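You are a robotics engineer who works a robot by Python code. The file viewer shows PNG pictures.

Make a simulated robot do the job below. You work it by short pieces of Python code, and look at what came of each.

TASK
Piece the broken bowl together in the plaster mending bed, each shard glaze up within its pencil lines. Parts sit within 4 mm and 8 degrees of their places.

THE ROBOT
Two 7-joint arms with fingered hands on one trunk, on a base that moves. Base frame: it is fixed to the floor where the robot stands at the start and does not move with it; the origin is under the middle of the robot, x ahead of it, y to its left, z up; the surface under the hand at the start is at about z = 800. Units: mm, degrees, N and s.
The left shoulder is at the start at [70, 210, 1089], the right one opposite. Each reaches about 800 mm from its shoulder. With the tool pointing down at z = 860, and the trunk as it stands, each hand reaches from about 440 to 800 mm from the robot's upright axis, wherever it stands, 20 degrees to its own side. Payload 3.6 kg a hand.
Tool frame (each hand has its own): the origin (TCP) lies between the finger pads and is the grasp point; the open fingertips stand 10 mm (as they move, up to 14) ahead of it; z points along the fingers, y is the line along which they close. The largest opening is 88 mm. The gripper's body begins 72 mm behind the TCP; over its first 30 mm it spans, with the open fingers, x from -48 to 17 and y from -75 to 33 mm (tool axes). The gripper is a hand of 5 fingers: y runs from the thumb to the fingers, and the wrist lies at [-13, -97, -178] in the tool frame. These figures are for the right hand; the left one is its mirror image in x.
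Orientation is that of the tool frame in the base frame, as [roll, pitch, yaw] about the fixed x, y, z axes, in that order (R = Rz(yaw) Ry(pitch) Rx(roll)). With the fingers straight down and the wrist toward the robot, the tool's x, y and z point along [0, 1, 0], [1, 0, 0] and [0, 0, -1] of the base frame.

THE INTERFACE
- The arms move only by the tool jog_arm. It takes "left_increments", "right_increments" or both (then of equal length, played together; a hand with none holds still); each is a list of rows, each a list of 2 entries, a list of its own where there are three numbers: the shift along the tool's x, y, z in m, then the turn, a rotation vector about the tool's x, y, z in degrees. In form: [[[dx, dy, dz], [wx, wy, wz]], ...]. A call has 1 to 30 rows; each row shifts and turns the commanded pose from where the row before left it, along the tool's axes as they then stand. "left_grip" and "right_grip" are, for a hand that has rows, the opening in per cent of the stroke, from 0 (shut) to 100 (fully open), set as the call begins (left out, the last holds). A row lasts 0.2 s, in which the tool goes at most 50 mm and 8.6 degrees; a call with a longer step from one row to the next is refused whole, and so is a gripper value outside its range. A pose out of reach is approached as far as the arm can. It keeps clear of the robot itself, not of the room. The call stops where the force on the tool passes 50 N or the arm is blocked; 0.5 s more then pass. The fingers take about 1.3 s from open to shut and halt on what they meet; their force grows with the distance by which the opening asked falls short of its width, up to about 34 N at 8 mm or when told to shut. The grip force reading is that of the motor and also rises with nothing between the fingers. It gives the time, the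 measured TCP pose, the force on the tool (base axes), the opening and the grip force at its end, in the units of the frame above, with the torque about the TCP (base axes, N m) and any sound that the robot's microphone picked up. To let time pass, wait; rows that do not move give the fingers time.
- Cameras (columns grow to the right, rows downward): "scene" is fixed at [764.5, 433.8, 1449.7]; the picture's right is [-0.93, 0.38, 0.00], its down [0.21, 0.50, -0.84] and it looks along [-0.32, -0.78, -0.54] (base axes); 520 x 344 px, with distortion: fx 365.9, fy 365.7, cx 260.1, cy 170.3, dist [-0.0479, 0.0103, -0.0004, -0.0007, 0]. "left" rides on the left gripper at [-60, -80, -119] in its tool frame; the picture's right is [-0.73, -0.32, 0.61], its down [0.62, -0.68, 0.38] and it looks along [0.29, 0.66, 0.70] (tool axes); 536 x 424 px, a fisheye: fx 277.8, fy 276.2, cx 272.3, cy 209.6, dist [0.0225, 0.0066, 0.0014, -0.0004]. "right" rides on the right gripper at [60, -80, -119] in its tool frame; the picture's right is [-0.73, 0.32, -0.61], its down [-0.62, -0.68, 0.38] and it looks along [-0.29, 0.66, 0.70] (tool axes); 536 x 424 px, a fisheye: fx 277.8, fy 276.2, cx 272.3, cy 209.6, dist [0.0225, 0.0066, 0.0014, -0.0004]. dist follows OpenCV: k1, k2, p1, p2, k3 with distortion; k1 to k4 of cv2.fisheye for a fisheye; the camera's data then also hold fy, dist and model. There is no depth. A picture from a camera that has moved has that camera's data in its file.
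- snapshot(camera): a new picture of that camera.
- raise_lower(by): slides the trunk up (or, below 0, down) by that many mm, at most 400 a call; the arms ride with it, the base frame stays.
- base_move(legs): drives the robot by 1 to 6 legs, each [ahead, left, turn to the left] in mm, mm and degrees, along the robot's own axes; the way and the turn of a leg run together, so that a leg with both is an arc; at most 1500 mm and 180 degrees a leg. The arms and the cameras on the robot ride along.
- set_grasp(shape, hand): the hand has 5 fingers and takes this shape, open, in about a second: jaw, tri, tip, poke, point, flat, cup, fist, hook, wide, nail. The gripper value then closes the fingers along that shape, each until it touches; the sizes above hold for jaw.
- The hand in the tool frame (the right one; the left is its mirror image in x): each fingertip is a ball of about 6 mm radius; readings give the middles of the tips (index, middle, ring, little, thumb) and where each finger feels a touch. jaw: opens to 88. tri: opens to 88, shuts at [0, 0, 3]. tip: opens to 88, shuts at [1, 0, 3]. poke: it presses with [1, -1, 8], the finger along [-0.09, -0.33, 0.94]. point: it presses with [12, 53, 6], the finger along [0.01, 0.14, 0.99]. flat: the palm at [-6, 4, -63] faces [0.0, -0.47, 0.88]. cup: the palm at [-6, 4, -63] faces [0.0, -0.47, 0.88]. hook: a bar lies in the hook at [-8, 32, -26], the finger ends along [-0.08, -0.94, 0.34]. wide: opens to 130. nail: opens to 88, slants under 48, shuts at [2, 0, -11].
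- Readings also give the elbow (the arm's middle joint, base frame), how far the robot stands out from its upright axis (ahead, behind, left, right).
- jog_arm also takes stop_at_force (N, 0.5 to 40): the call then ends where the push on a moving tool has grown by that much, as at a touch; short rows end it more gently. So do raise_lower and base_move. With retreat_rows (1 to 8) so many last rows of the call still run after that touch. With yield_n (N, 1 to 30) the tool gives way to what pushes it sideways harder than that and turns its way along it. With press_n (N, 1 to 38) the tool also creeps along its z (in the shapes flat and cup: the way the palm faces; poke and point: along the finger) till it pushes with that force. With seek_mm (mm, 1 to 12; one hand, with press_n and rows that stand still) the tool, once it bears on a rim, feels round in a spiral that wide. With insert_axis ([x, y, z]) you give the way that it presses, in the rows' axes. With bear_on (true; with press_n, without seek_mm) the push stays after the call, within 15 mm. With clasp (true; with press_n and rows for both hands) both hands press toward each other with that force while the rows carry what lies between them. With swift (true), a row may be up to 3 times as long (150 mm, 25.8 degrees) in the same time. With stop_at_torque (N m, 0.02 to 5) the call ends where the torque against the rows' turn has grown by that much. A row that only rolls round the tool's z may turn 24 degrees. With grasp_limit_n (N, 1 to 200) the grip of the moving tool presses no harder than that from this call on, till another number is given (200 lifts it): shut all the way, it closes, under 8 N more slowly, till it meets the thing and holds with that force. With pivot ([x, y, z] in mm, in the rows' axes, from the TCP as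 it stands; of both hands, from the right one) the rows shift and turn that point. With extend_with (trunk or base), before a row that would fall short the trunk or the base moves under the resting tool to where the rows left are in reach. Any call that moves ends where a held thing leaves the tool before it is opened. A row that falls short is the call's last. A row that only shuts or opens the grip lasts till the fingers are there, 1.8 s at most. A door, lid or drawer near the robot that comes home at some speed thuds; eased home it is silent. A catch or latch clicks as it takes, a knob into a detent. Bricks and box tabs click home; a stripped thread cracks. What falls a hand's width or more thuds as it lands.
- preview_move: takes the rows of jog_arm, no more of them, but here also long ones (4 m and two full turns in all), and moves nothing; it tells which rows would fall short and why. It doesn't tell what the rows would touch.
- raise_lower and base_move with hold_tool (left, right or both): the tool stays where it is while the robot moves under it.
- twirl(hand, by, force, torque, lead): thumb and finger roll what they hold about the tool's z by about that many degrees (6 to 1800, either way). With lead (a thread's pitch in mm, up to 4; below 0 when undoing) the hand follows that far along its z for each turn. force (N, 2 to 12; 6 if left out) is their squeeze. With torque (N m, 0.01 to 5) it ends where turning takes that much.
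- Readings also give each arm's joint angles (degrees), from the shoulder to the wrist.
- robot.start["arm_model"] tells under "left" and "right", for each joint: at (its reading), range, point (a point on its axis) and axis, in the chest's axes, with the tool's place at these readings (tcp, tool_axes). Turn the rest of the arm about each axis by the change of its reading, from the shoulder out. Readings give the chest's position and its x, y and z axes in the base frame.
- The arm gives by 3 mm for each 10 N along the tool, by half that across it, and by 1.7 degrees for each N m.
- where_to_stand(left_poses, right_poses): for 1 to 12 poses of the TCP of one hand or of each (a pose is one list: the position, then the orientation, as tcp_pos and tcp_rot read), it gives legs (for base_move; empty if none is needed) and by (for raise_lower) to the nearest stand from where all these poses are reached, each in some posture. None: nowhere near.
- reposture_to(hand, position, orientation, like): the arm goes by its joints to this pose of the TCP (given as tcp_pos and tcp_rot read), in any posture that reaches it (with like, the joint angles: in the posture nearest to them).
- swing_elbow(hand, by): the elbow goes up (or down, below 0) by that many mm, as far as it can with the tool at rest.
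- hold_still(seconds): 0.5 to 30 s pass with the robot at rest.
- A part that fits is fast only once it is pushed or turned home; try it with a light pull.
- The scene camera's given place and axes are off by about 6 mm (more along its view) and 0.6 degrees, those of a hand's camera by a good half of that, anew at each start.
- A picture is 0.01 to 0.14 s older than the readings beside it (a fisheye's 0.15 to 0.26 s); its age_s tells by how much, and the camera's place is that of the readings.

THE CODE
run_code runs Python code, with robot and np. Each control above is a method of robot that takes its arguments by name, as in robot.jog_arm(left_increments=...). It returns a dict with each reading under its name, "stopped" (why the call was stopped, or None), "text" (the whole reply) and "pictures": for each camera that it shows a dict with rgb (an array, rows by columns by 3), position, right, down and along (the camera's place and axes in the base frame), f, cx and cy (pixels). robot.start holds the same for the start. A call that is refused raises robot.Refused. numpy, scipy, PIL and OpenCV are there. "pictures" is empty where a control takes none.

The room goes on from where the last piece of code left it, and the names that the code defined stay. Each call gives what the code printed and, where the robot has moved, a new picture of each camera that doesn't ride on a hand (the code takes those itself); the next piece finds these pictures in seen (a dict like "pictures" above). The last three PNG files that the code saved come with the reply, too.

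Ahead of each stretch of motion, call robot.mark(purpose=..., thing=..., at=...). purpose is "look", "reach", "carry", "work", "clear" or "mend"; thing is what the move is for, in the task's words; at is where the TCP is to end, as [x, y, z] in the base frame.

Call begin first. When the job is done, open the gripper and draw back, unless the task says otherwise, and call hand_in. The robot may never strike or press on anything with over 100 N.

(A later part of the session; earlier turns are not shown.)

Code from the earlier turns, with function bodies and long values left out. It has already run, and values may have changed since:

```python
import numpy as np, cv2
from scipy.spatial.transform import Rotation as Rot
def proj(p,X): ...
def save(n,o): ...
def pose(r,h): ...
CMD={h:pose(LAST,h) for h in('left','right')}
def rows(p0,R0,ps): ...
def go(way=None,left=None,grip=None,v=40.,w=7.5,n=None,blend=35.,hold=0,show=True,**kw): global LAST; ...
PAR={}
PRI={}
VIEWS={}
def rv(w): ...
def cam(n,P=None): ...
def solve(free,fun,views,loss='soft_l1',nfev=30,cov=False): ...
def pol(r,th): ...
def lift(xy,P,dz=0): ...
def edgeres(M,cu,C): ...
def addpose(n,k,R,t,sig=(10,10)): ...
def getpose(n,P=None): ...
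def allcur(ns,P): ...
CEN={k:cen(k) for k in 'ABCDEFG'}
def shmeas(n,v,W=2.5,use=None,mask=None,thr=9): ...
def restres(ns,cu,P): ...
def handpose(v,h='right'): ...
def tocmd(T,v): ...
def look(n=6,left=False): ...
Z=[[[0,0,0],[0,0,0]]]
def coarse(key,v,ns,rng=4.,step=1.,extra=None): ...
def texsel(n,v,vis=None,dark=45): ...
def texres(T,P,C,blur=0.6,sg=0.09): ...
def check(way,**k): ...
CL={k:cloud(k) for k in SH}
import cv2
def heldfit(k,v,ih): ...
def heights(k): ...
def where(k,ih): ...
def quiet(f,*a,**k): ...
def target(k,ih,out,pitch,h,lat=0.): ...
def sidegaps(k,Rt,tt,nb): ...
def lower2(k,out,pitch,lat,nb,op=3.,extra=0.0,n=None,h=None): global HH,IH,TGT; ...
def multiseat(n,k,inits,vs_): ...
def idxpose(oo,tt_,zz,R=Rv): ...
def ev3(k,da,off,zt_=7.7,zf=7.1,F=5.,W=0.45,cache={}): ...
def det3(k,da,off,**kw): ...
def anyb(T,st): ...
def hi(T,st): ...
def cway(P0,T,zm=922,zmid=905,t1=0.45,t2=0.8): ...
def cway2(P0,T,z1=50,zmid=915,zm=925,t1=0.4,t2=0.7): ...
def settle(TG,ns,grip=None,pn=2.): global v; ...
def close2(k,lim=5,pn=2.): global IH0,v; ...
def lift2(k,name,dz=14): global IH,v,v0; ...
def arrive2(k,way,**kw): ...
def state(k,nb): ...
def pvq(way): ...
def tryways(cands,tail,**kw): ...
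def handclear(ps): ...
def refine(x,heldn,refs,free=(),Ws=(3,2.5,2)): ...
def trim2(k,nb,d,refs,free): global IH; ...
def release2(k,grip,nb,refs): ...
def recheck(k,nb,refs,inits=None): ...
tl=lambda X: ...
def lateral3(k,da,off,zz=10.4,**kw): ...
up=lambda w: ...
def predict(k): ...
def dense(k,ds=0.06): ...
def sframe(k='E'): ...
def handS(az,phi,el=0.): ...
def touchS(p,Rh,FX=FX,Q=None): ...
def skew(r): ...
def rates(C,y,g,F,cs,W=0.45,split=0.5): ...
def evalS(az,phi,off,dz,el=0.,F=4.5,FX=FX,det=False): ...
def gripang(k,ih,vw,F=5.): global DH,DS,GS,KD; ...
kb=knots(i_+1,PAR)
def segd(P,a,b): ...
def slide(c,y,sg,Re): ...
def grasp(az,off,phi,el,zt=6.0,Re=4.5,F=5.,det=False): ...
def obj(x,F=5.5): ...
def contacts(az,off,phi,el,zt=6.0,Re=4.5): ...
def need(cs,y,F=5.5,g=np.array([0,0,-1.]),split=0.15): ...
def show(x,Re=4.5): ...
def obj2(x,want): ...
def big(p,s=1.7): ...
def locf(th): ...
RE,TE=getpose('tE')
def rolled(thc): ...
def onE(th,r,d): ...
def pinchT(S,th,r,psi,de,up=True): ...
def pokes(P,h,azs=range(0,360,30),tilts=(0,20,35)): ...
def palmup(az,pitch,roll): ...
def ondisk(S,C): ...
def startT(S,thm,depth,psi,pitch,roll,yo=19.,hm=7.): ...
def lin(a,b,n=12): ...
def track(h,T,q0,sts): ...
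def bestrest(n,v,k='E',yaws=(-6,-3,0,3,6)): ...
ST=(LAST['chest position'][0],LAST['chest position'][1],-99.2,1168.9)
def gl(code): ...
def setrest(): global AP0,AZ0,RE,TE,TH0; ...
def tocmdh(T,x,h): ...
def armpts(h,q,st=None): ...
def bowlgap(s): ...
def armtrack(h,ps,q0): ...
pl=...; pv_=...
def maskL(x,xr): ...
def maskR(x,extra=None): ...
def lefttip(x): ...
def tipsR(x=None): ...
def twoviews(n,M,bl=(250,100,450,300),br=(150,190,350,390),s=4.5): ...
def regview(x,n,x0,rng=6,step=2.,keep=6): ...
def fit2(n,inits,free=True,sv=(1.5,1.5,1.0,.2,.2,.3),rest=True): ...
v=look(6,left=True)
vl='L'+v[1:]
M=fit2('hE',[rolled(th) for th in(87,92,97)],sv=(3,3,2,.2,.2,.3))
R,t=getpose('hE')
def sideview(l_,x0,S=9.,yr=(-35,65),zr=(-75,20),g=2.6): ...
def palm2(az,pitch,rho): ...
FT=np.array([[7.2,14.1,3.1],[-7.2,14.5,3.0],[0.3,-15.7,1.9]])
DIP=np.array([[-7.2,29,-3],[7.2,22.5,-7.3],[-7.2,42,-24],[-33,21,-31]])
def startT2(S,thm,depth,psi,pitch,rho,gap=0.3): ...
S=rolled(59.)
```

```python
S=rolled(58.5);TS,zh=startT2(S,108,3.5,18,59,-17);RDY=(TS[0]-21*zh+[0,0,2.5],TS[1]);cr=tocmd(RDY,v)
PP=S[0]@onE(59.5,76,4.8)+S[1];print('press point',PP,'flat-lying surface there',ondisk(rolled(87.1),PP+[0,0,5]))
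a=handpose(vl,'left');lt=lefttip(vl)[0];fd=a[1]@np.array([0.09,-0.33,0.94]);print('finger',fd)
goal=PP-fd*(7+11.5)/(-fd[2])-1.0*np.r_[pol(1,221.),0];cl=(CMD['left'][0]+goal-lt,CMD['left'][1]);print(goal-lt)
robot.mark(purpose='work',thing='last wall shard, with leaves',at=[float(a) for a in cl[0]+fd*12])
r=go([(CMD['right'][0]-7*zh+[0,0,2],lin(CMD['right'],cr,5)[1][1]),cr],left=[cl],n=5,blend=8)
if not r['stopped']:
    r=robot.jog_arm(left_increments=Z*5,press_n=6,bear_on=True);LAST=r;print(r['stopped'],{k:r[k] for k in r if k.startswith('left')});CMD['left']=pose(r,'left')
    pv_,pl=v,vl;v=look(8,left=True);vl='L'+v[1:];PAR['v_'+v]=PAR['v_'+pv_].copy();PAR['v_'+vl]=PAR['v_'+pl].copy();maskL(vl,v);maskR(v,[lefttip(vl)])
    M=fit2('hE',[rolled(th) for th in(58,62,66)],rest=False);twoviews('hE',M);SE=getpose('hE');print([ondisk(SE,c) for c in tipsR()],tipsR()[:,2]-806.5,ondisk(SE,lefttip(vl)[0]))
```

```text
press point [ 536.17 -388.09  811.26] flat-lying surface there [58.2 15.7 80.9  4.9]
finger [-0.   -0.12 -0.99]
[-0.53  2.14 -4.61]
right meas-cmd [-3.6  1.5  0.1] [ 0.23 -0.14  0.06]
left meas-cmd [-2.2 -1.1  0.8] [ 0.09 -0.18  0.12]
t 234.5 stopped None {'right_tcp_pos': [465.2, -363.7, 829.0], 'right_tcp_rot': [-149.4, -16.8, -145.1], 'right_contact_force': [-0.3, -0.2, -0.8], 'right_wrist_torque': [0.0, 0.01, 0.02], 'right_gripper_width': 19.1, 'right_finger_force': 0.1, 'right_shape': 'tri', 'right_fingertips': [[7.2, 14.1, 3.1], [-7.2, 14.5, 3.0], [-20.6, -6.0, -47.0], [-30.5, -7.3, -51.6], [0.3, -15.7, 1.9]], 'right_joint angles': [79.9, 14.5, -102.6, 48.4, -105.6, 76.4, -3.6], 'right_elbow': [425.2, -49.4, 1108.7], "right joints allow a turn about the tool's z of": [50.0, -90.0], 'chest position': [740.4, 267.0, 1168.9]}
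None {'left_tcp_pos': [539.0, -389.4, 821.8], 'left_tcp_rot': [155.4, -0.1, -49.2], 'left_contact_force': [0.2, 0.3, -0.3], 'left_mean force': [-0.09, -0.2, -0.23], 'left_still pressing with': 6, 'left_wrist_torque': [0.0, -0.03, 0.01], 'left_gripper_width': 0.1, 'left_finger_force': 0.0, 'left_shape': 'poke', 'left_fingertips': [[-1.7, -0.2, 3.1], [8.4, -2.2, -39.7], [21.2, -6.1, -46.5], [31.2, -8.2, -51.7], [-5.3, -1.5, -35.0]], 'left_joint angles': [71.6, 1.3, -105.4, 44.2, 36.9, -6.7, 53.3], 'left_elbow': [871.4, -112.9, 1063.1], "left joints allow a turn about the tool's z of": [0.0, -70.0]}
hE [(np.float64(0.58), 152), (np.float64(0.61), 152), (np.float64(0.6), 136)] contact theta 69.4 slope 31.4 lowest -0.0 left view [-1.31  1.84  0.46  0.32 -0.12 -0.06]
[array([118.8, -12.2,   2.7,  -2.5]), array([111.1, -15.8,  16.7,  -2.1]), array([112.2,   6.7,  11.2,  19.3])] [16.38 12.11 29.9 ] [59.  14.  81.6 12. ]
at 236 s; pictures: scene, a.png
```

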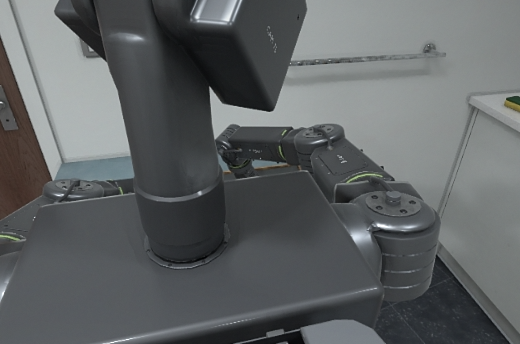

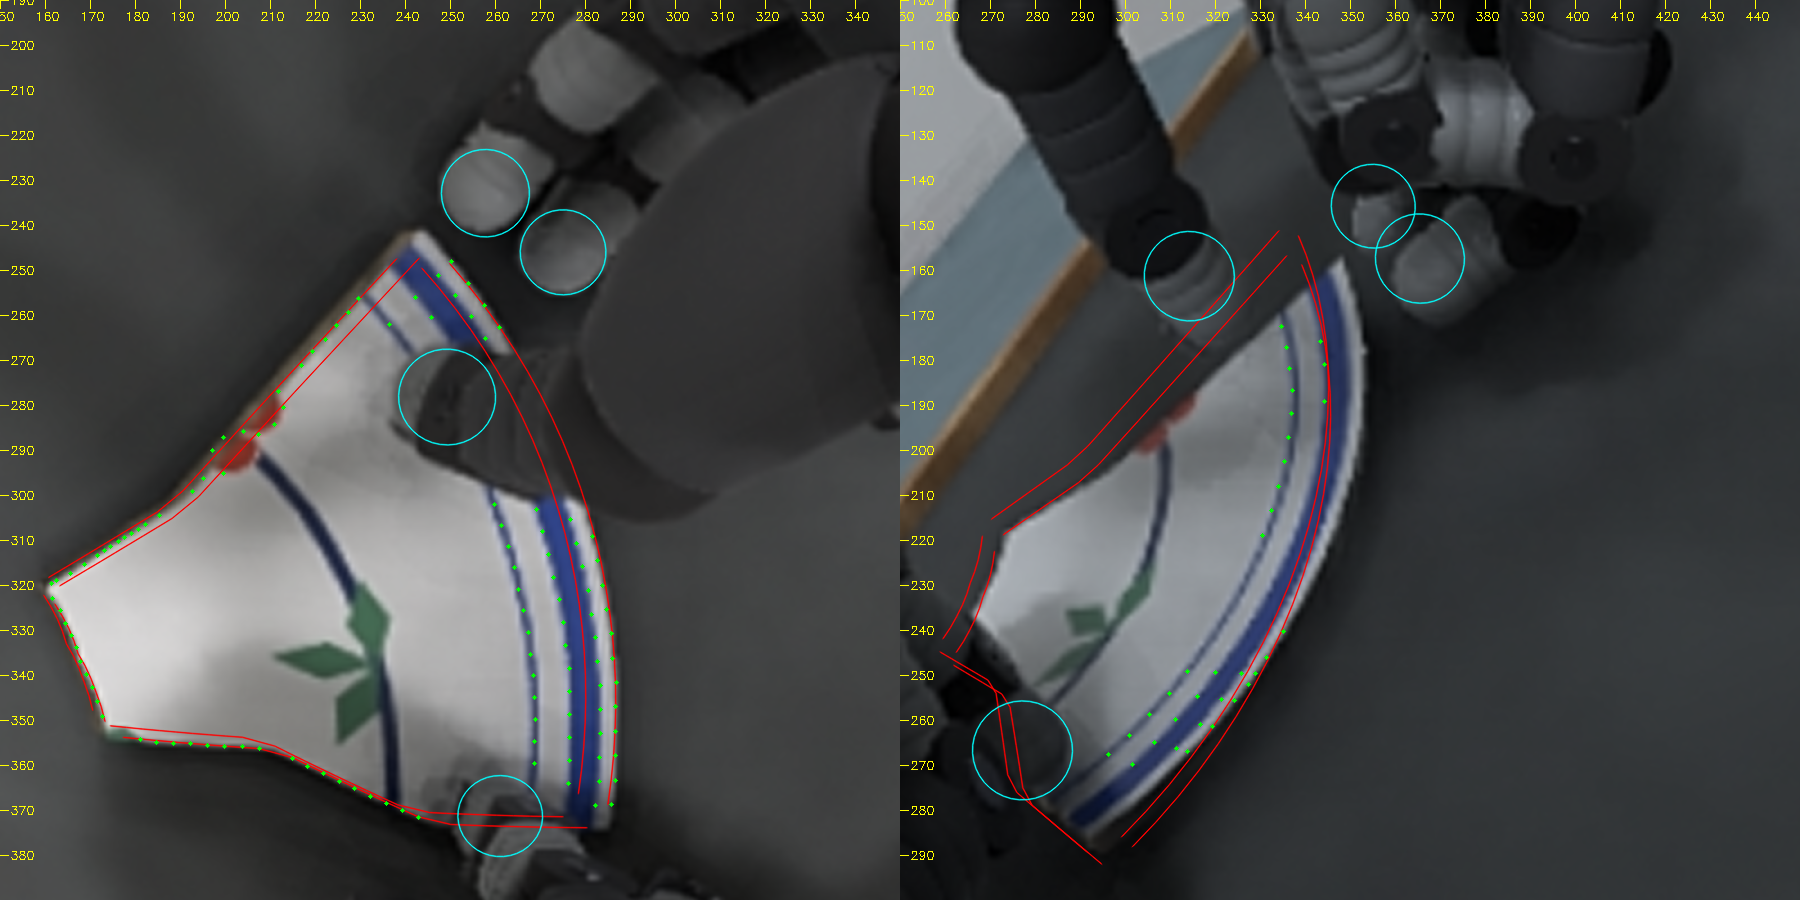

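```python
r=robot.hold_still(seconds=1.5);LAST=r;print(r['stopped'],{k:r[k] for k in r if k.startswith('left')});CMD['left']=pose(r,'left')
def see(inits,rest=False,n='hE'):
    global v,vl,pv_,pl,SE
    pv_,pl=v,vl;v=look(8,left=True);vl='L'+v[1:];PAR['v_'+v]=PAR['v_'+pv_].copy();PAR['v_'+vl]=PAR['v_'+pl].copy();maskL(vl,v);maskR(v,[lefttip(vl)])
    M=fit2(n,inits,rest=rest);twoviews(n,M,bl=(240,90,440,290));SE=getpose(n);print('tips',[ondisk(SE,c).tolist() for c in tipsR()],'heights',(tipsR()[:,2]-806.5).round(1),'left',ondisk(SE,lefttip(vl)[0]))
see([rolled(th) for th in(58,62,66,72,78)])
```

```text
None {'left_tcp_pos': [538.3, -390.0, 819.4], 'left_tcp_rot': [155.3, -0.1, -49.3], 'left_contact_force': [0.0, 1.9, 3.9], 'left_mean force': [0.07, 0.09, 1.2], 'left_still pressing with': 6, 'left_wrist_torque': [-0.02, 0.05, 0.0], 'left_gripper_width': 0.1, 'left_finger_force': 0.0, 'left_shape': 'poke', 'left_fingertips': [[-1.7, -0.2, 3.1], [8.4, -2.2, -39.7], [21.2, -6.1, -46.5], [31.2, -8.2, -51.7], [-5.4, -2.9, -36.1]], 'left_touch': [[-2.8, 1.5, 7.7], None, None, None, None], 'left_joint angles': [71.3, 0.5, -106.2, 42.5, 37.6, -5.6, 53.1], 'left_elbow': [868.9, -109.8, 1065.3]}
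hE [(np.float64(0.33), 232), (np.float64(0.31), 222), (np.float64(0.39), 231), (np.float64(0.39), 197), (np.float64(0.5), 151)] contact theta 68.0 slope 32.2 lowest 0.3 left view [-1.13  1.51  0.76 -0.04 -0.06 -0.33]
tips [[118.5, -13.9, 3.3, -1.6], [110.8, -17.3, 17.4, -0.9], [112.4, 5.4, 11.1, 20.3]] heights [18.5 14.3 32.1] left [59.1 14.3 81.2  8.8]
at 237 s; pictures: scene, a.png
```

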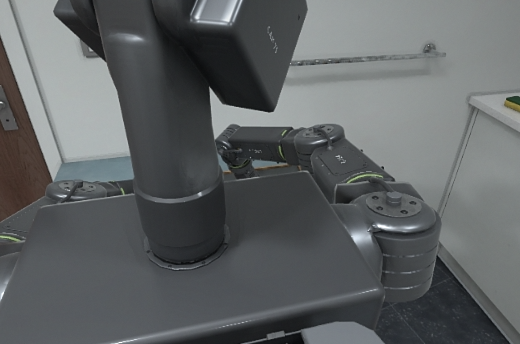

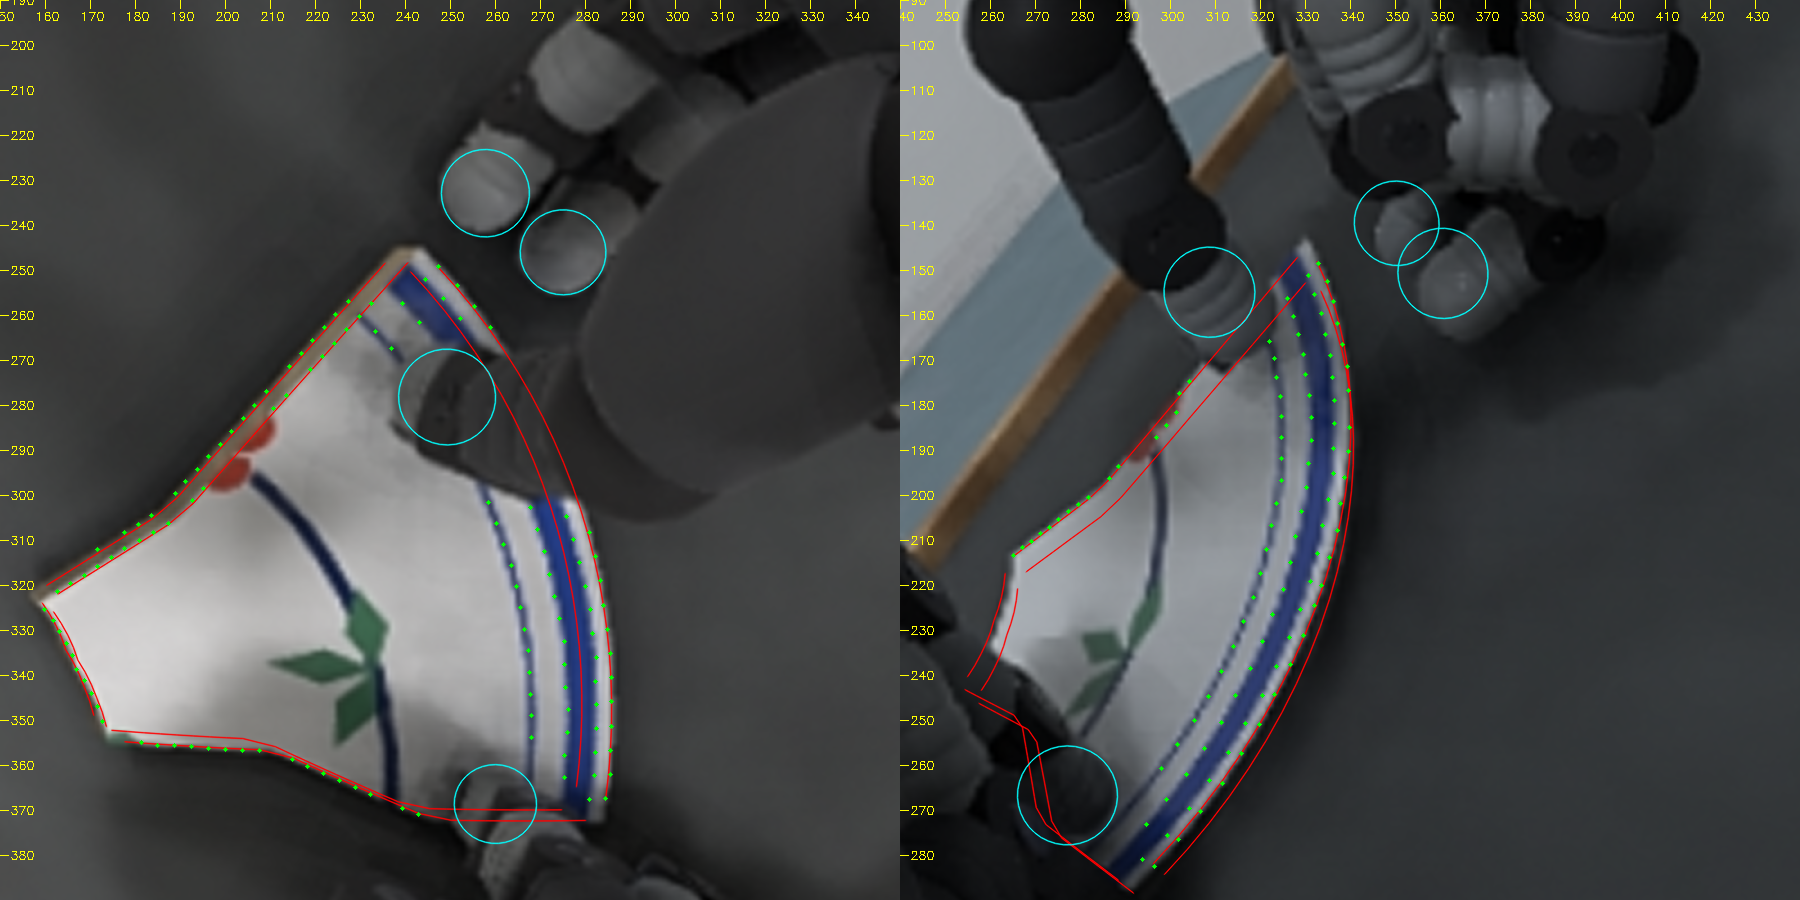

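```python
r=robot.hold_still(seconds=0.8);LAST=r;print(r['stopped'],{k:r[k] for k in r if k.startswith('left') and 'angle' not in k},r['right_tcp_pos'],r['chest position']);CMD['left']=pose(r,'left')
see([SE,rolled(64)])
print('underside of rim over tray',[(th,round((SE[0]@onE(th,89.7,0)+SE[1])[2]-PAR['zt'][0],1)) for th in(58,62,66,70,74,78,100,104,108,112,116,120)])
```

```text
None {'left_tcp_pos': [538.4, -389.9, 819.3], 'left_tcp_rot': [155.2, -0.1, -49.3], 'left_contact_force': [1.7, 2.4, 7.1], 'left_mean force': [1.16, 2.14, 6.29], 'left_still pressing with': 6, 'left_wrist_torque': [0.02, 0.04, -0.03], 'left_gripper_width': 0.1, 'left_finger_force': 0.1, 'left_shape': 'poke', 'left_fingertips': [[-1.7, -0.2, 3.1], [8.4, -2.2, -39.7], [21.2, -6.1, -46.5], [31.2, -8.2, -51.7], [-4.8, -2.1, -34.8]], 'left_touch': [[-4.4, 1.7, 8.2], None, None, None, None], 'left_elbow': [868.8, -111.4, 1064.7]} [466.5, -364.2, 829.2] [741.7, 266.4, 1168.8]
hE [(np.float64(0.23), 235), (np.float64(0.23), 233)] contact theta 66.1 slope 32.1 lowest 1.1 left view [-1.09  1.41  1.03 -0.38  0.   -0.12]
tips [[117.7, -13.9, 4.7, -3.4], [110.1, -17.5, 18.7, -2.6], [111.7, 5.0, 12.4, 18.8]] heights [18.5 14.3 32.1] left [58.5 14.2 82.2  9.2]
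underside of rim over tray [(58, np.float64(1.6)), (62, np.float64(1.2)), (66, np.float64(1.1)), (70, np.float64(1.2)), (74, np.float64(1.5)), (78, np.float64(2.1)), (100, np.float64(9.2)), (104, np.float64(11.1)), (108, np.float64(13.2)), (112, np.float64(15.5)), (116, np.float64(18.0)), (120, np.float64(20.6))]
at 238 s; pictures: scene, a.png
```

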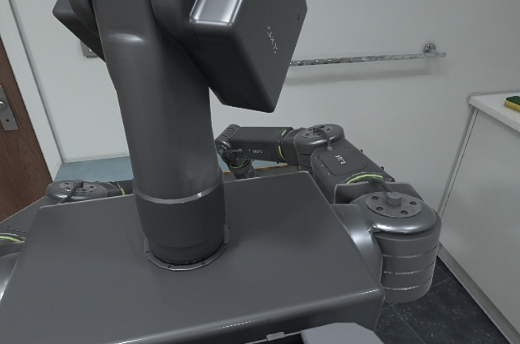

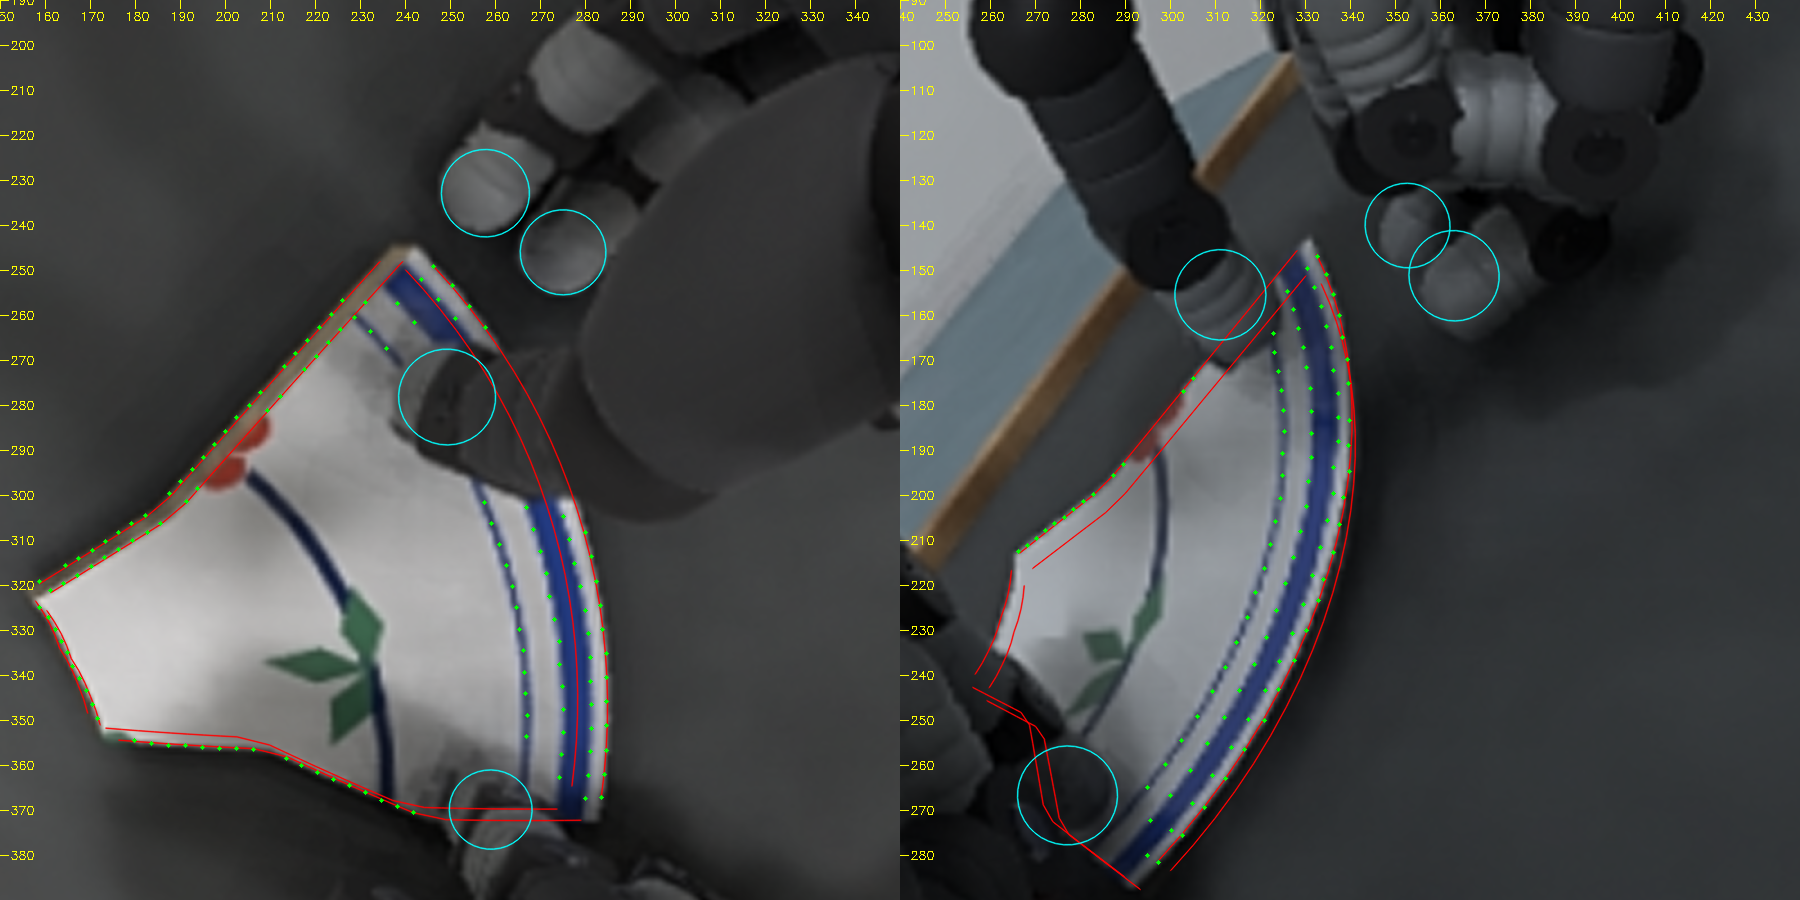

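```python
print(LAST.get('right_touch'),[VIEWS[n]['read']['right_fingertips'][:2]+VIEWS[n]['read']['right_fingertips'][4:] for n in('R53','R54','R56') if n in VIEWS])
def level():
    global SE
    R,t=getpose('hE');dz=PAR['zt'][0]-0.5-(CL['E'][0]@R.T+t)[:,2].min();addpose('hE','E',R,t+[0,0,dz],(3,4));PAR['v_'+v][2]+=dz;PAR['v_'+vl][2]+=dz;SE=getpose('hE');print('levelled by',round(dz,2))
level()
FT=np.array([[7.2,12.1,3.1],[-7.2,12.4,3.0],[0.2,-13.5,2.0]]);DIP=np.array([[-7.2,27.3,-2.5],[7.2,21,-7],[-7.2,41,-23],[-33,21,-31]])
def liftedon(S,c,Rr=5.6):
    "shard tipped about its cw edge till it lies on the ball c"
    a=S[0]@lift(kb[[0,3]],PAR).T;a=a.T+S[1];u=(a[1]-a[0])/np.linalg.norm(a[1]-a[0]);Sx=S
    for an_ in np.arange(0,25,0.1):
        Q=rv(u*an_*np.sign(np.cross(u,c-a[0])[2]));Sx=(Q@S[0],a[0]+Q@(S[1]-a[0]))
        if ondisk(Sx,c)[3]<=-Rr:break
    return Sx,an_
def midat(S,R,th,depth,gap=0.):
    P=S[0]@onE(th,89.7,0)+S[1];gm=S[0]@locf(th)[:,0]*[1,1,0];c=P-depth*gm/np.linalg.norm(gm);p=c-R@FT[1];p[2]=PAR['zt'][0]+gap-min((DIP@R.T)[:,2].min()-6.7,(FT@R.T)[:,2].min()-6.5);return p,R
g=SE[0]@locf(112)[:,0];azg=np.degrees(np.arctan2(-g[1],-g[0]));print('generator az',azg,'hand az',np.degrees(np.arctan2(zh[1],zh[0])))
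for psi,pitch,rho,th,dep in((12,52,-13,106,4),(18,52,-13,106,4),(12,52,-17,105,4),(18,54,-15,105,4)):
    R=palm2(azg+psi,pitch,rho);T=midat(SE,R,th,dep);C=FT@R.T+T[0];Sx,an_=liftedon(SE,C[1]);n_=R.T@Sx[0]@locf(112)[:,2]
    print((psi,pitch,rho,th,dep),'ik',round(anyb(T,ST)),'heights',(C[:,2]-806.5).round(1),'tipped',round(an_,1),[ondisk(Sx,c).tolist() for c in C],'index knuckle',ondisk(Sx,T[0]+R@DIP[1]),'normal',n_.round(2))
    for th2,d2 in((118.5,-7),(118,0),(115,3.5),(112,4)):
        T=midat(SE,R,th2,d2);C=FT@R.T+T[0];Sx,an_=liftedon(SE,C[1]) if d2>-1 else (SE,0);print('      ',round(an_,1),[ondisk(Sx,c).tolist() for c in C])
```

```text
None [[[6.5, 3.9, 2.5], [-8.7, 2.4, 1.4], [0.3, -2.6, -0.7]], [[6.4, 1.1, 3.2], [-8.8, 1.2, 3.1], [-0.2, -4.5, 1.6]], [[6.4, 1.1, 3.2], [-8.8, 1.2, 3.1], [-0.2, -4.5, 1.6]]]
levelled by -1.58
generator az -71.77420693267196 hand az -54.126831746282505
(12, 52, -13, 106, 4) ik 19 heights [14.8 11.4 29.4] tipped 5.9 [[114.2, 7.2, 8.2, -7.9], [105.2, 4.1, 22.4, -5.6], [110.4, 20.6, 10.1, 14.6]] index knuckle [115.   -6.1   8.8  -9.2] normal [-0.19 -0.8  -0.57]
       0 [[124.8, -4.8, -7.2, -10.0], [116.6, -5.8, 6.2, -7.1], [123.6, 10.8, -5.8, 11.4]]
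       0.0 [[125.1, 2.0, -7.5, -8.7], [116.4, 1.1, 6.1, -5.8], [124.0, 17.6, -6.8, 12.8]]
       1.6 [[122.6, 5.7, -4.0, -8.4], [113.6, 4.3, 9.7, -5.6], [120.9, 20.8, -3.1, 13.4]]
       3.0 [[119.9, 6.5, 0.0, -8.2], [110.8, 4.5, 13.8, -5.6], [117.5, 21.0, 1.2, 13.8]]
(18, 52, -13, 106, 4) ik 21 heights [14.8 11.4 29.4] tipped 5.9 [[114.0, 8.6, 8.1, -7.4], [105.2, 4.1, 22.4, -5.6], [108.8, 20.3, 12.3, 15.4]] index knuckle [115.6  -4.5   7.7  -9.4] normal [-0.16 -0.82 -0.54]
       0 [[124.8, -3.4, -7.1, -9.7], [116.6, -5.8, 6.2, -7.1], [122.2, 10.9, -3.8, 12.4]]
       0.0 [[125.1, 3.4, -7.6, -8.3], [116.4, 1.1, 6.1, -5.8], [122.4, 17.7, -4.8, 13.7]]
       1.6 [[122.6, 7.1, -4.1, -8.0], [113.6, 4.3, 9.7, -5.6], [119.3, 20.8, -1.1, 14.3]]
       3.0 [[119.8, 7.9, -0.1, -7.8], [110.8, 4.5, 13.8, -5.6], [115.8, 21.0, 3.3, 14.7]]
(12, 52, -17, 105, 4) ik 20 heights [15.7 11.3 29.5] tipped 6.4 [[113.3, 7.1, 9.5, -6.9], [104.2, 4.1, 23.9, -5.6], [108.3, 20.2, 12.9, 15.3]] index knuckle [114.2  -6.2  10.3  -8.3] normal [-0.13 -0.81 -0.57]
       0 [[124.9, -5.0, -7.4, -9.1], [116.6, -5.7, 6.3, -7.2], [122.8, 10.7, -4.7, 12.1]]
       0.0 [[125.2, 1.8, -7.7, -7.8], [116.3, 1.1, 6.1, -5.8], [123.1, 17.5, -5.6, 13.4]]
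       1.5 [[122.8, 5.5, -4.2, -7.4], [113.6, 4.3, 9.7, -5.6], [120.0, 20.6, -1.9, 14.1]]
       3.0 [[120.0, 6.3, -0.1, -7.3], [110.8, 4.5, 13.9, -5.6], [116.5, 20.8, 2.4, 14.4]]
(18, 54, -15, 105, 4) ik 19 heights [14.7 10.9 28.3] tipped 6.0 [[113.1, 8.7, 9.5, -6.9], [104.2, 4.1, 23.9, -5.6], [106.7, 20.8, 14.7, 15.3]] index knuckle [114.8  -4.4   9.   -8.3] normal [-0.13 -0.81 -0.57]
       0 [[124.7, -3.4, -7.0, -9.7], [116.5, -5.7, 6.4, -7.6], [121.5, 11.6, -2.9, 11.7]]
       0.0 [[125.0, 3.4, -7.5, -8.3], [116.2, 1.2, 6.3, -6.3], [121.6, 18.4, -3.8, 13.1]]
       1.2 [[122.6, 7.1, -4.1, -7.5], [113.5, 4.3, 9.7, -5.6], [118.5, 21.5, -0.2, 14.1]]
       2.6 [[119.8, 7.8, -0.1, -7.3], [110.7, 4.6, 13.9, -5.6], [115.0, 21.7, 4.2, 14.5]]
at 238 s; pictures: none, as the robot has not moved
```

```python
RP=palm2(azg+14,52,-19);T1=midat(SE,RP,118.5,-7,gap=0.6);T2=midat(SE,RP,105,4)
robot.mark(purpose='reach',thing='last wall shard, with leaves',at=[float(a) for a in T2[0]])
c=tocmd(T1,v);print(c[0]-CMD['right'][0])
if check([c],v=5,n=5):
    r=go([c],v=5,n=5,grip=15,hold=1);print(r.get('left_mean force'),r['left_contact_force'],r['left_tcp_pos'],r.get('left_still pressing with'))
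    see([SE]);level();print('hand-target',handpose(v)[0]-T1[0],'tips',[ondisk(SE,c_).tolist() for c_ in tipsR()],(tipsR()[:,2]-806.5).round(1))
    save('b.png',sideview(vl,-7.2))
```

```text
[ -9.82 -12.5   -0.63]
every row is in reach
right meas-cmd [-4.4 -0.1 -0.3] [ 0.16 -0.04  0.23]
t 241.3 stopped None {'right_tcp_pos': [454.6, -377.8, 828.0], 'right_tcp_rot': [-142.1, -19.1, -148.6], 'right_contact_force': [0.3, 0.6, 0.0], 'right_wrist_torque': [0.0, 0.0, 0.0], 'right_gripper_width': 13.4, 'right_finger_force': 0.1, 'right_shape': 'tri', 'right_fingertips': [[6.7, 13.0, 3.5], [-6.8, 13.2, 3.7], [-21.0, -5.4, -46.4], [-30.4, -6.8, -52.0], [-0.2, -13.2, 1.2]], 'right_touch': [None, None, None, None, [-3.2, -9.2, 5.8]], 'right_joint angles': [80.9, 17.3, -106.2, 51.9, -105.8, 68.2, 1.7], 'right_elbow': [409.7, -46.9, 1114.1], "right joints allow a turn about the tool's z of": [350.0, -90.0], 'chest position': [741.2, 265.6, 1168.3]}
None [-1.0, -1.8, 6.7] [538.2, -390.6, 817.6] 6
hE [(np.float64(0.22), 217)] contact theta 65.7 slope 31.6 lowest -1.0 left view [-0.83  1.77 -0.92 -0.12 -0.25 -0.01]
tips [[124.3, -3.7, -6.3, -10.9], [116.5, -4.5, 6.4, -9.9], [121.2, 10.9, -2.4, 11.6]] heights [13.   8.3 27.6] left [58.4 12.7 83.8 10.5]
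levelled by 0.51
hand-target [-0.23 -0.96 -2.27] tips [[124.3, -3.7, -6.3, -10.9], [116.5, -4.5, 6.4, -9.9], [121.2, 10.9, -2.4, 11.6]] [13.5  8.8 28.1]
[0.77 0.28 0.57]
at 241 s; pictures: scene, a.png, b.png
```

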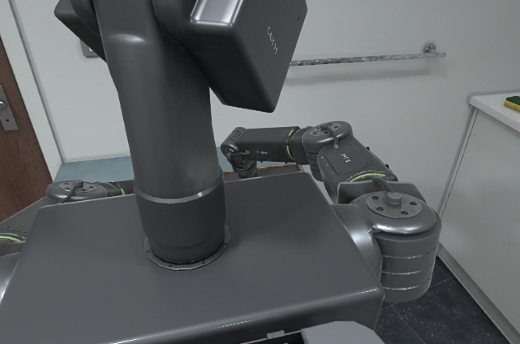

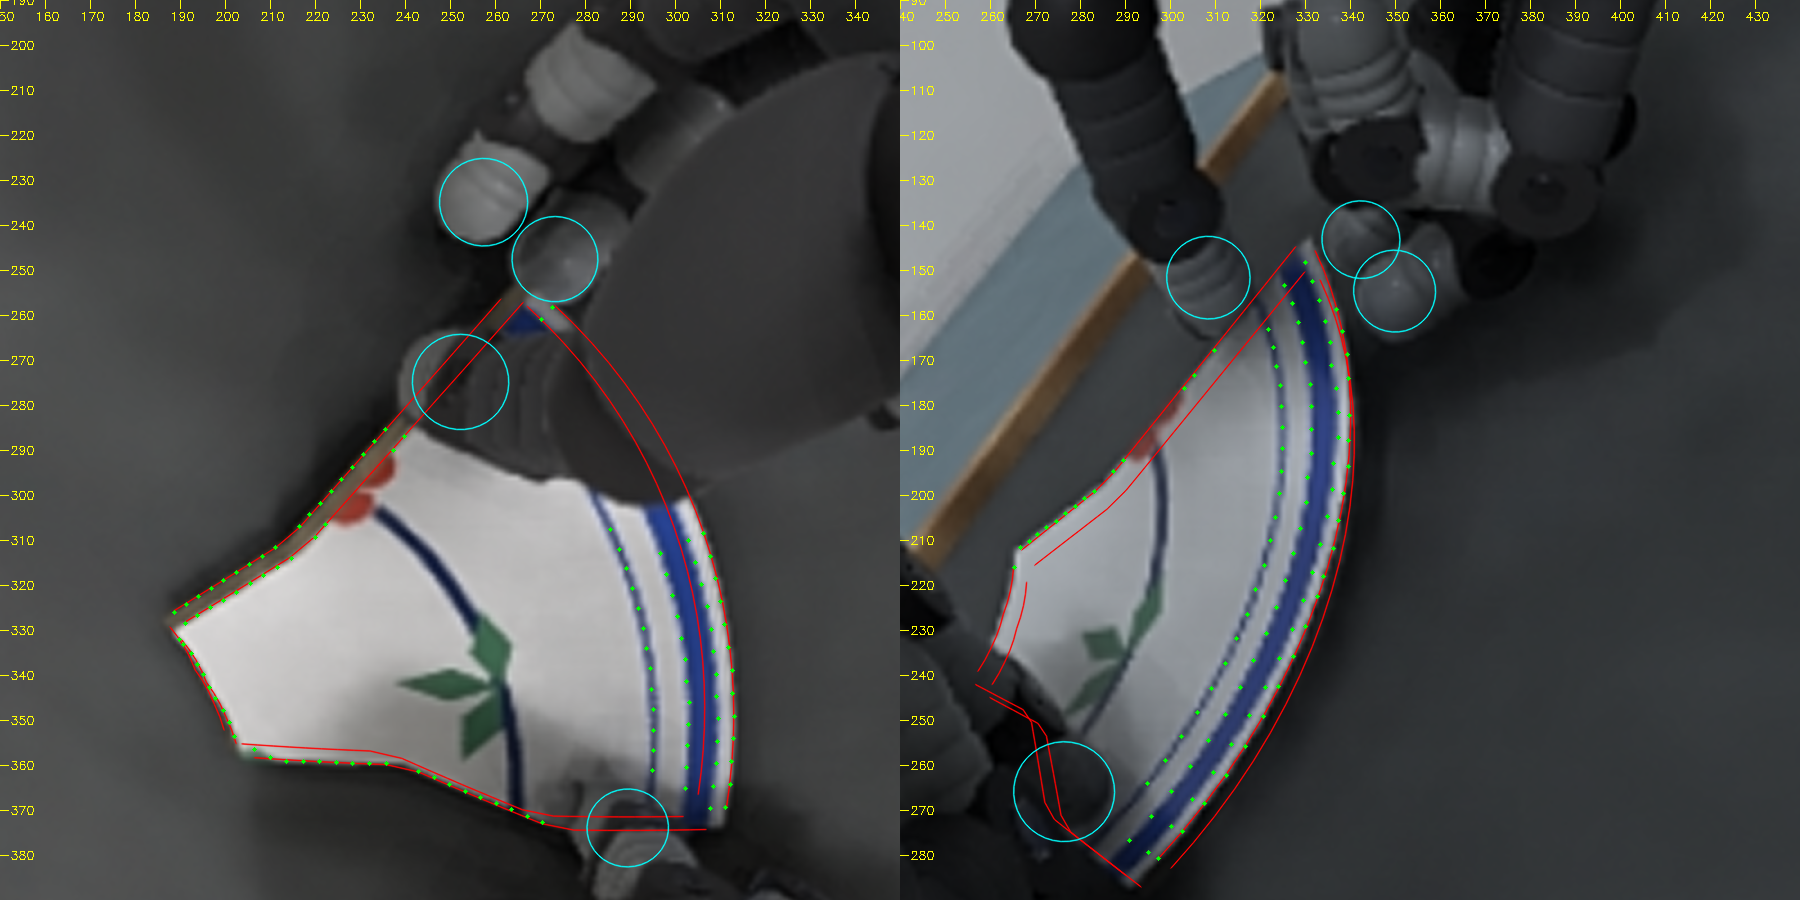

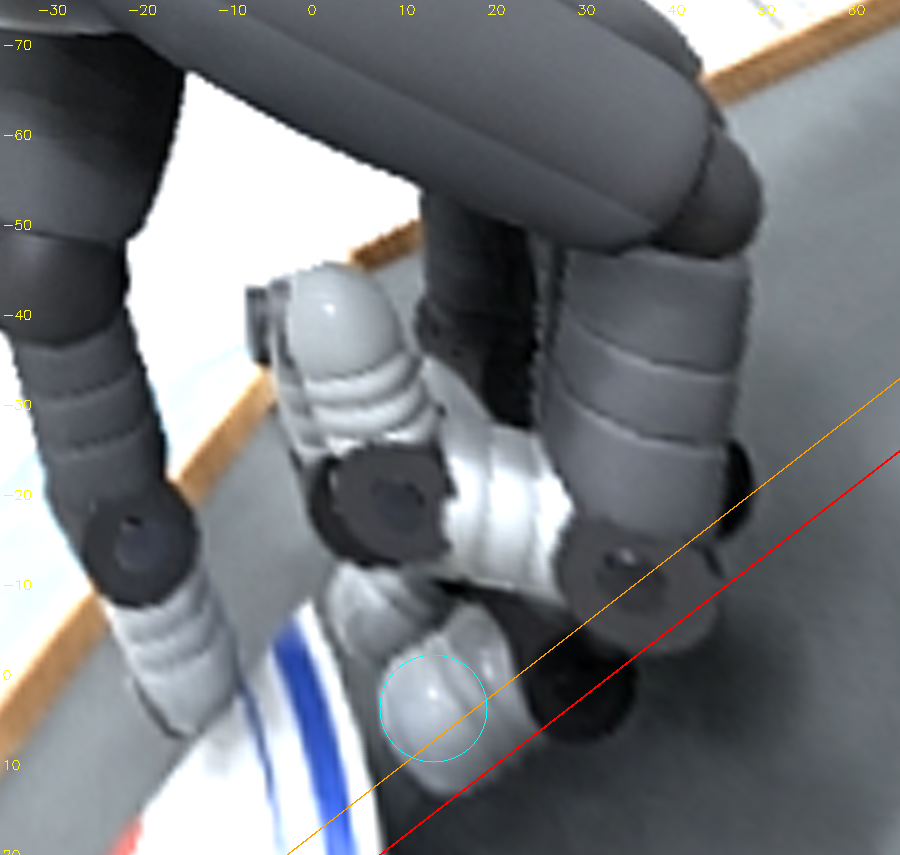

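```python
way=[tocmd(midat(SE,RP,th,d),v) for th,d in((118.3,-4.5),(117.5,0.5),(114,3.8),(109.5,4),(105,4))];print([np.round(w[0]-CMD['right'][0],1).tolist() for w in way])
if check(way,v=4,blend=4):
    r=go(way,v=4,blend=4,hold=1,stop_at_force=4);print(r['left_contact_force'],r['left_tcp_pos'],r.get('left_still pressing with'))
    Sx,an_=liftedon(SE,T2[0]+T2[1]@FT[1]);S0=SE;see([Sx,SE]);print('hand-target',handpose(v)[0]-T2[0],'normal in tool',handpose(v)[1].T@SE[0]@locf(110)[:,2])
```

```text
[[1.1, -1.3, 1.7], [4.0, -5.4, 1.7], [9.7, -6.4, 1.7], [15.6, -4.3, 1.7], [21.7, -2.5, 1.7]]
every row is in reach
right meas-cmd [-4.9  1.4  0.7] [ 0.05 -0.33  0.34]
t 243.5 stopped None {'right_tcp_pos': [475.7, -378.8, 830.7], 'right_tcp_rot': [-141.7, -18.8, -148.6], 'right_contact_force': [-0.9, -0.2, -0.5], 'right_wrist_torque': [0.05, -0.03, 0.01], 'right_gripper_width': 14.1, 'right_finger_force': 0.0, 'right_shape': 'tri', 'right_fingertips': [[6.7, 13.0, 3.5], [-7.2, 13.1, 3.5], [-21.0, -5.4, -46.4], [-30.4, -6.8, -52.0], [-0.2, -13.2, 1.2]], 'right_touch': [[6.9, 10.5, -2.7], [-8.1, 9.6, 1.4], None, None, None], 'right_joint angles': [81.0, 15.2, -105.9, 51.7, -105.8, 68.9, 3.5], 'right_elbow': [421.4, -51.9, 1113.9], "right joints allow a turn about the tool's z of": [340.0, -90.0], 'chest position': [741.5, 265.8, 1168.3]}
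[0.8, -0.1, 7.3] [538.5, -390.7, 819.0] 6
hE [(np.float64(0.22), 202), (np.float64(0.25), 206)] contact theta 56.1 slope 31.2 lowest -0.6 left view [-0.53  2.11 -0.59 -0.08  0.01  0.18]
tips [[113.7, 6.4, 9.0, -5.2], [104.9, 3.4, 23.0, -4.6], [107.7, 18.2, 14.3, 18.0]] heights [15.8 11.2 30.6] left [59.2 14.2 81.2  9.9]
hand-target [-1.32  0.47  0.75] normal in tool [-0.05 -0.82 -0.57]
at 244 s; pictures: scene, a.png
```

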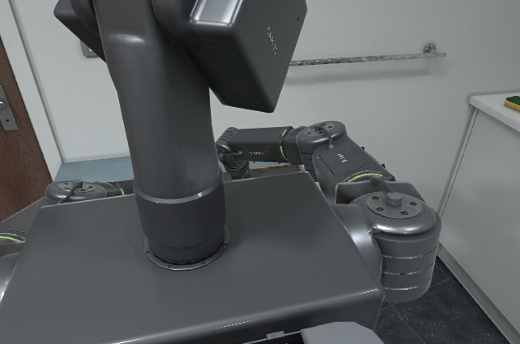

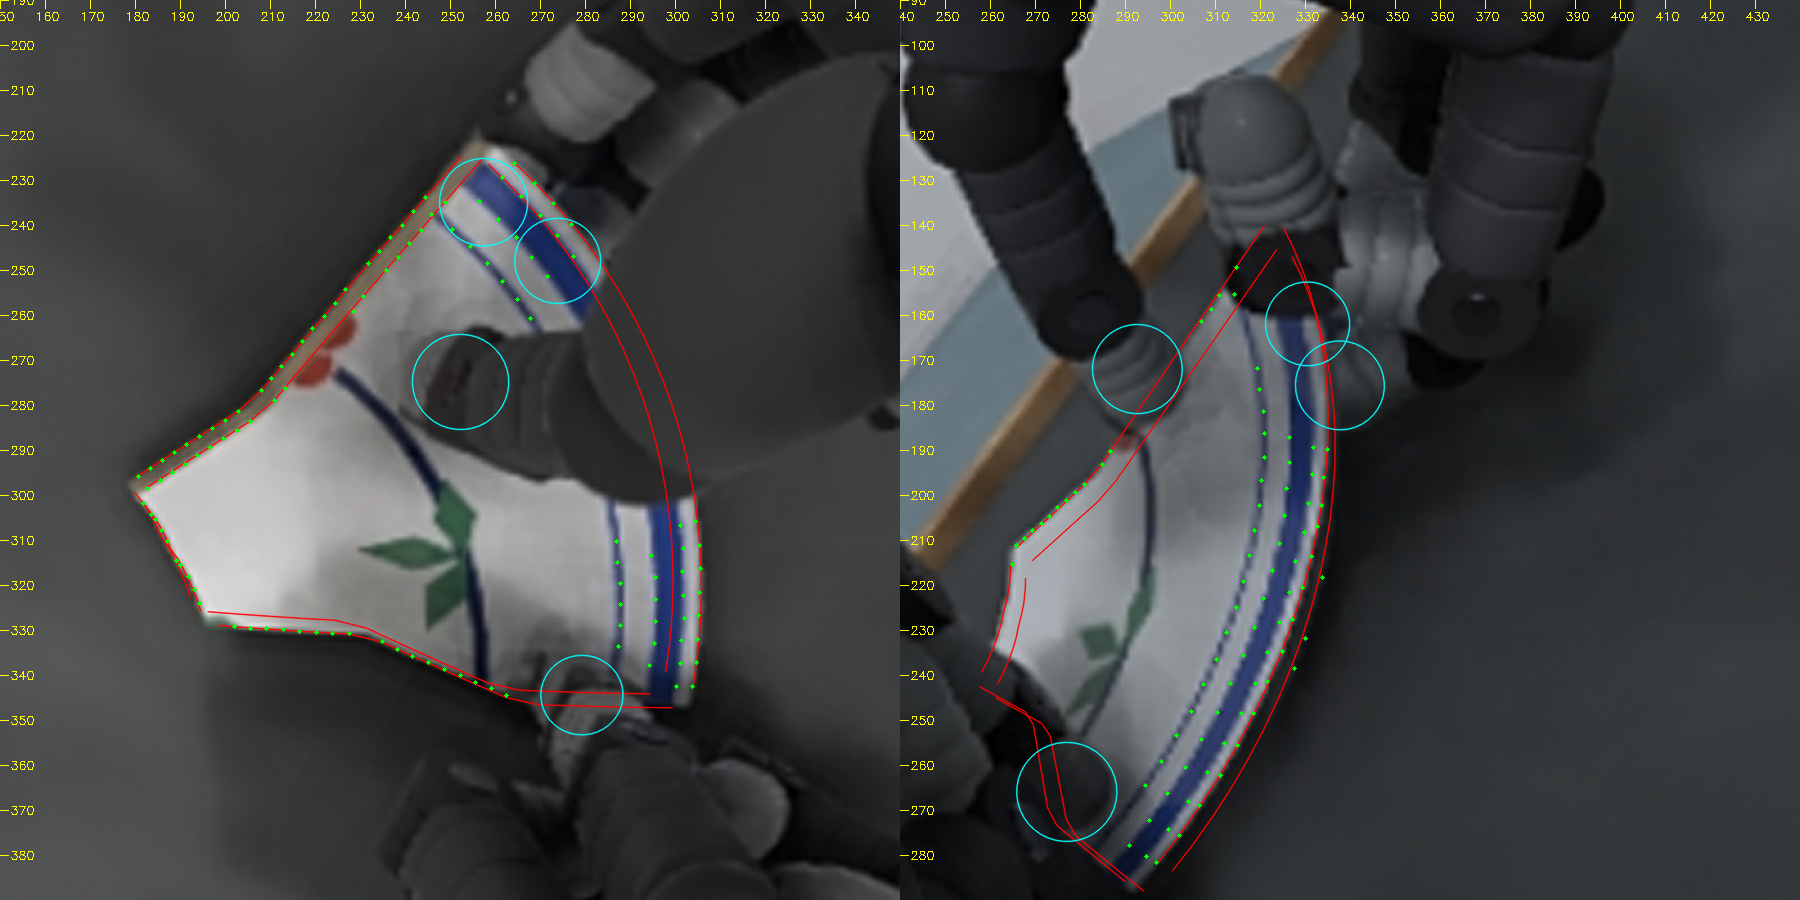

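```python
fw=np.r_[pol(1,azg+14),0];p0,R0_=CMD['right']
r=go([(p0+1.5*fw,R0_)],n=2,hold=3,grip=0,grasp_limit_n=10);print(r['left_contact_force'],r.get('left_still pressing with'))
see([SE]);print('normal in tool',handpose(v)[1].T@SE[0]@locf(110)[:,2])
```

```text
right meas-cmd [-4.1  2.5 -0.3] [-0.04 -0.38  0.27]
t 245.6 stopped None {'right_tcp_pos': [477.3, -378.9, 829.7], 'right_tcp_rot': [-141.6, -18.8, -148.7], 'right_contact_force': [0.4, -0.2, -0.5], 'right_mean force': [0.19, 0.35, 0.06], 'right_wrist_torque': [-0.06, -0.03, 0.0], 'right_gripper_width': 5.8, 'right_finger_force': 10.0, 'right_shape': 'tri', 'right_fingertips': [[8.1, 8.8, 3.5], [-7.9, 11.1, 3.8], [-20.2, -5.6, -52.9], [-29.9, -7.5, -57.9], [0.0, -4.7, 2.0]], 'right_touch': [[8.1, 7.9, -2.3], [-7.7, 7.8, 0.3], None, None, [-0.4, -2.1, 4.7]], 'right_joint angles': [80.9, 15.0, -105.9, 51.4, -105.8, 68.8, 3.4], 'right_elbow': [422.7, -51.7, 1113.7], "right joints allow a turn about the tool's z of": [340.0, -90.0], 'chest position': [741.6, 265.8, 1168.3]}
[1.1, -1.4, 6.3] 6
hE [(np.float64(0.2), 191)] contact theta 54.9 slope 31.2 lowest -0.6 left view [-0.34  2.7  -0.44  0.08  0.01  0.18]
tips [[114.1, 10.0, 7.7, -2.5], [103.7, 5.4, 24.2, -3.8], [107.9, 14.9, 15.0, 10.1]] heights [18.3 11.6 24.7] left [59.6 14.4 80.5  9.9]
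normal in tool [-0.06 -0.82 -0.56]
at 246 s; pictures: scene, a.png
```

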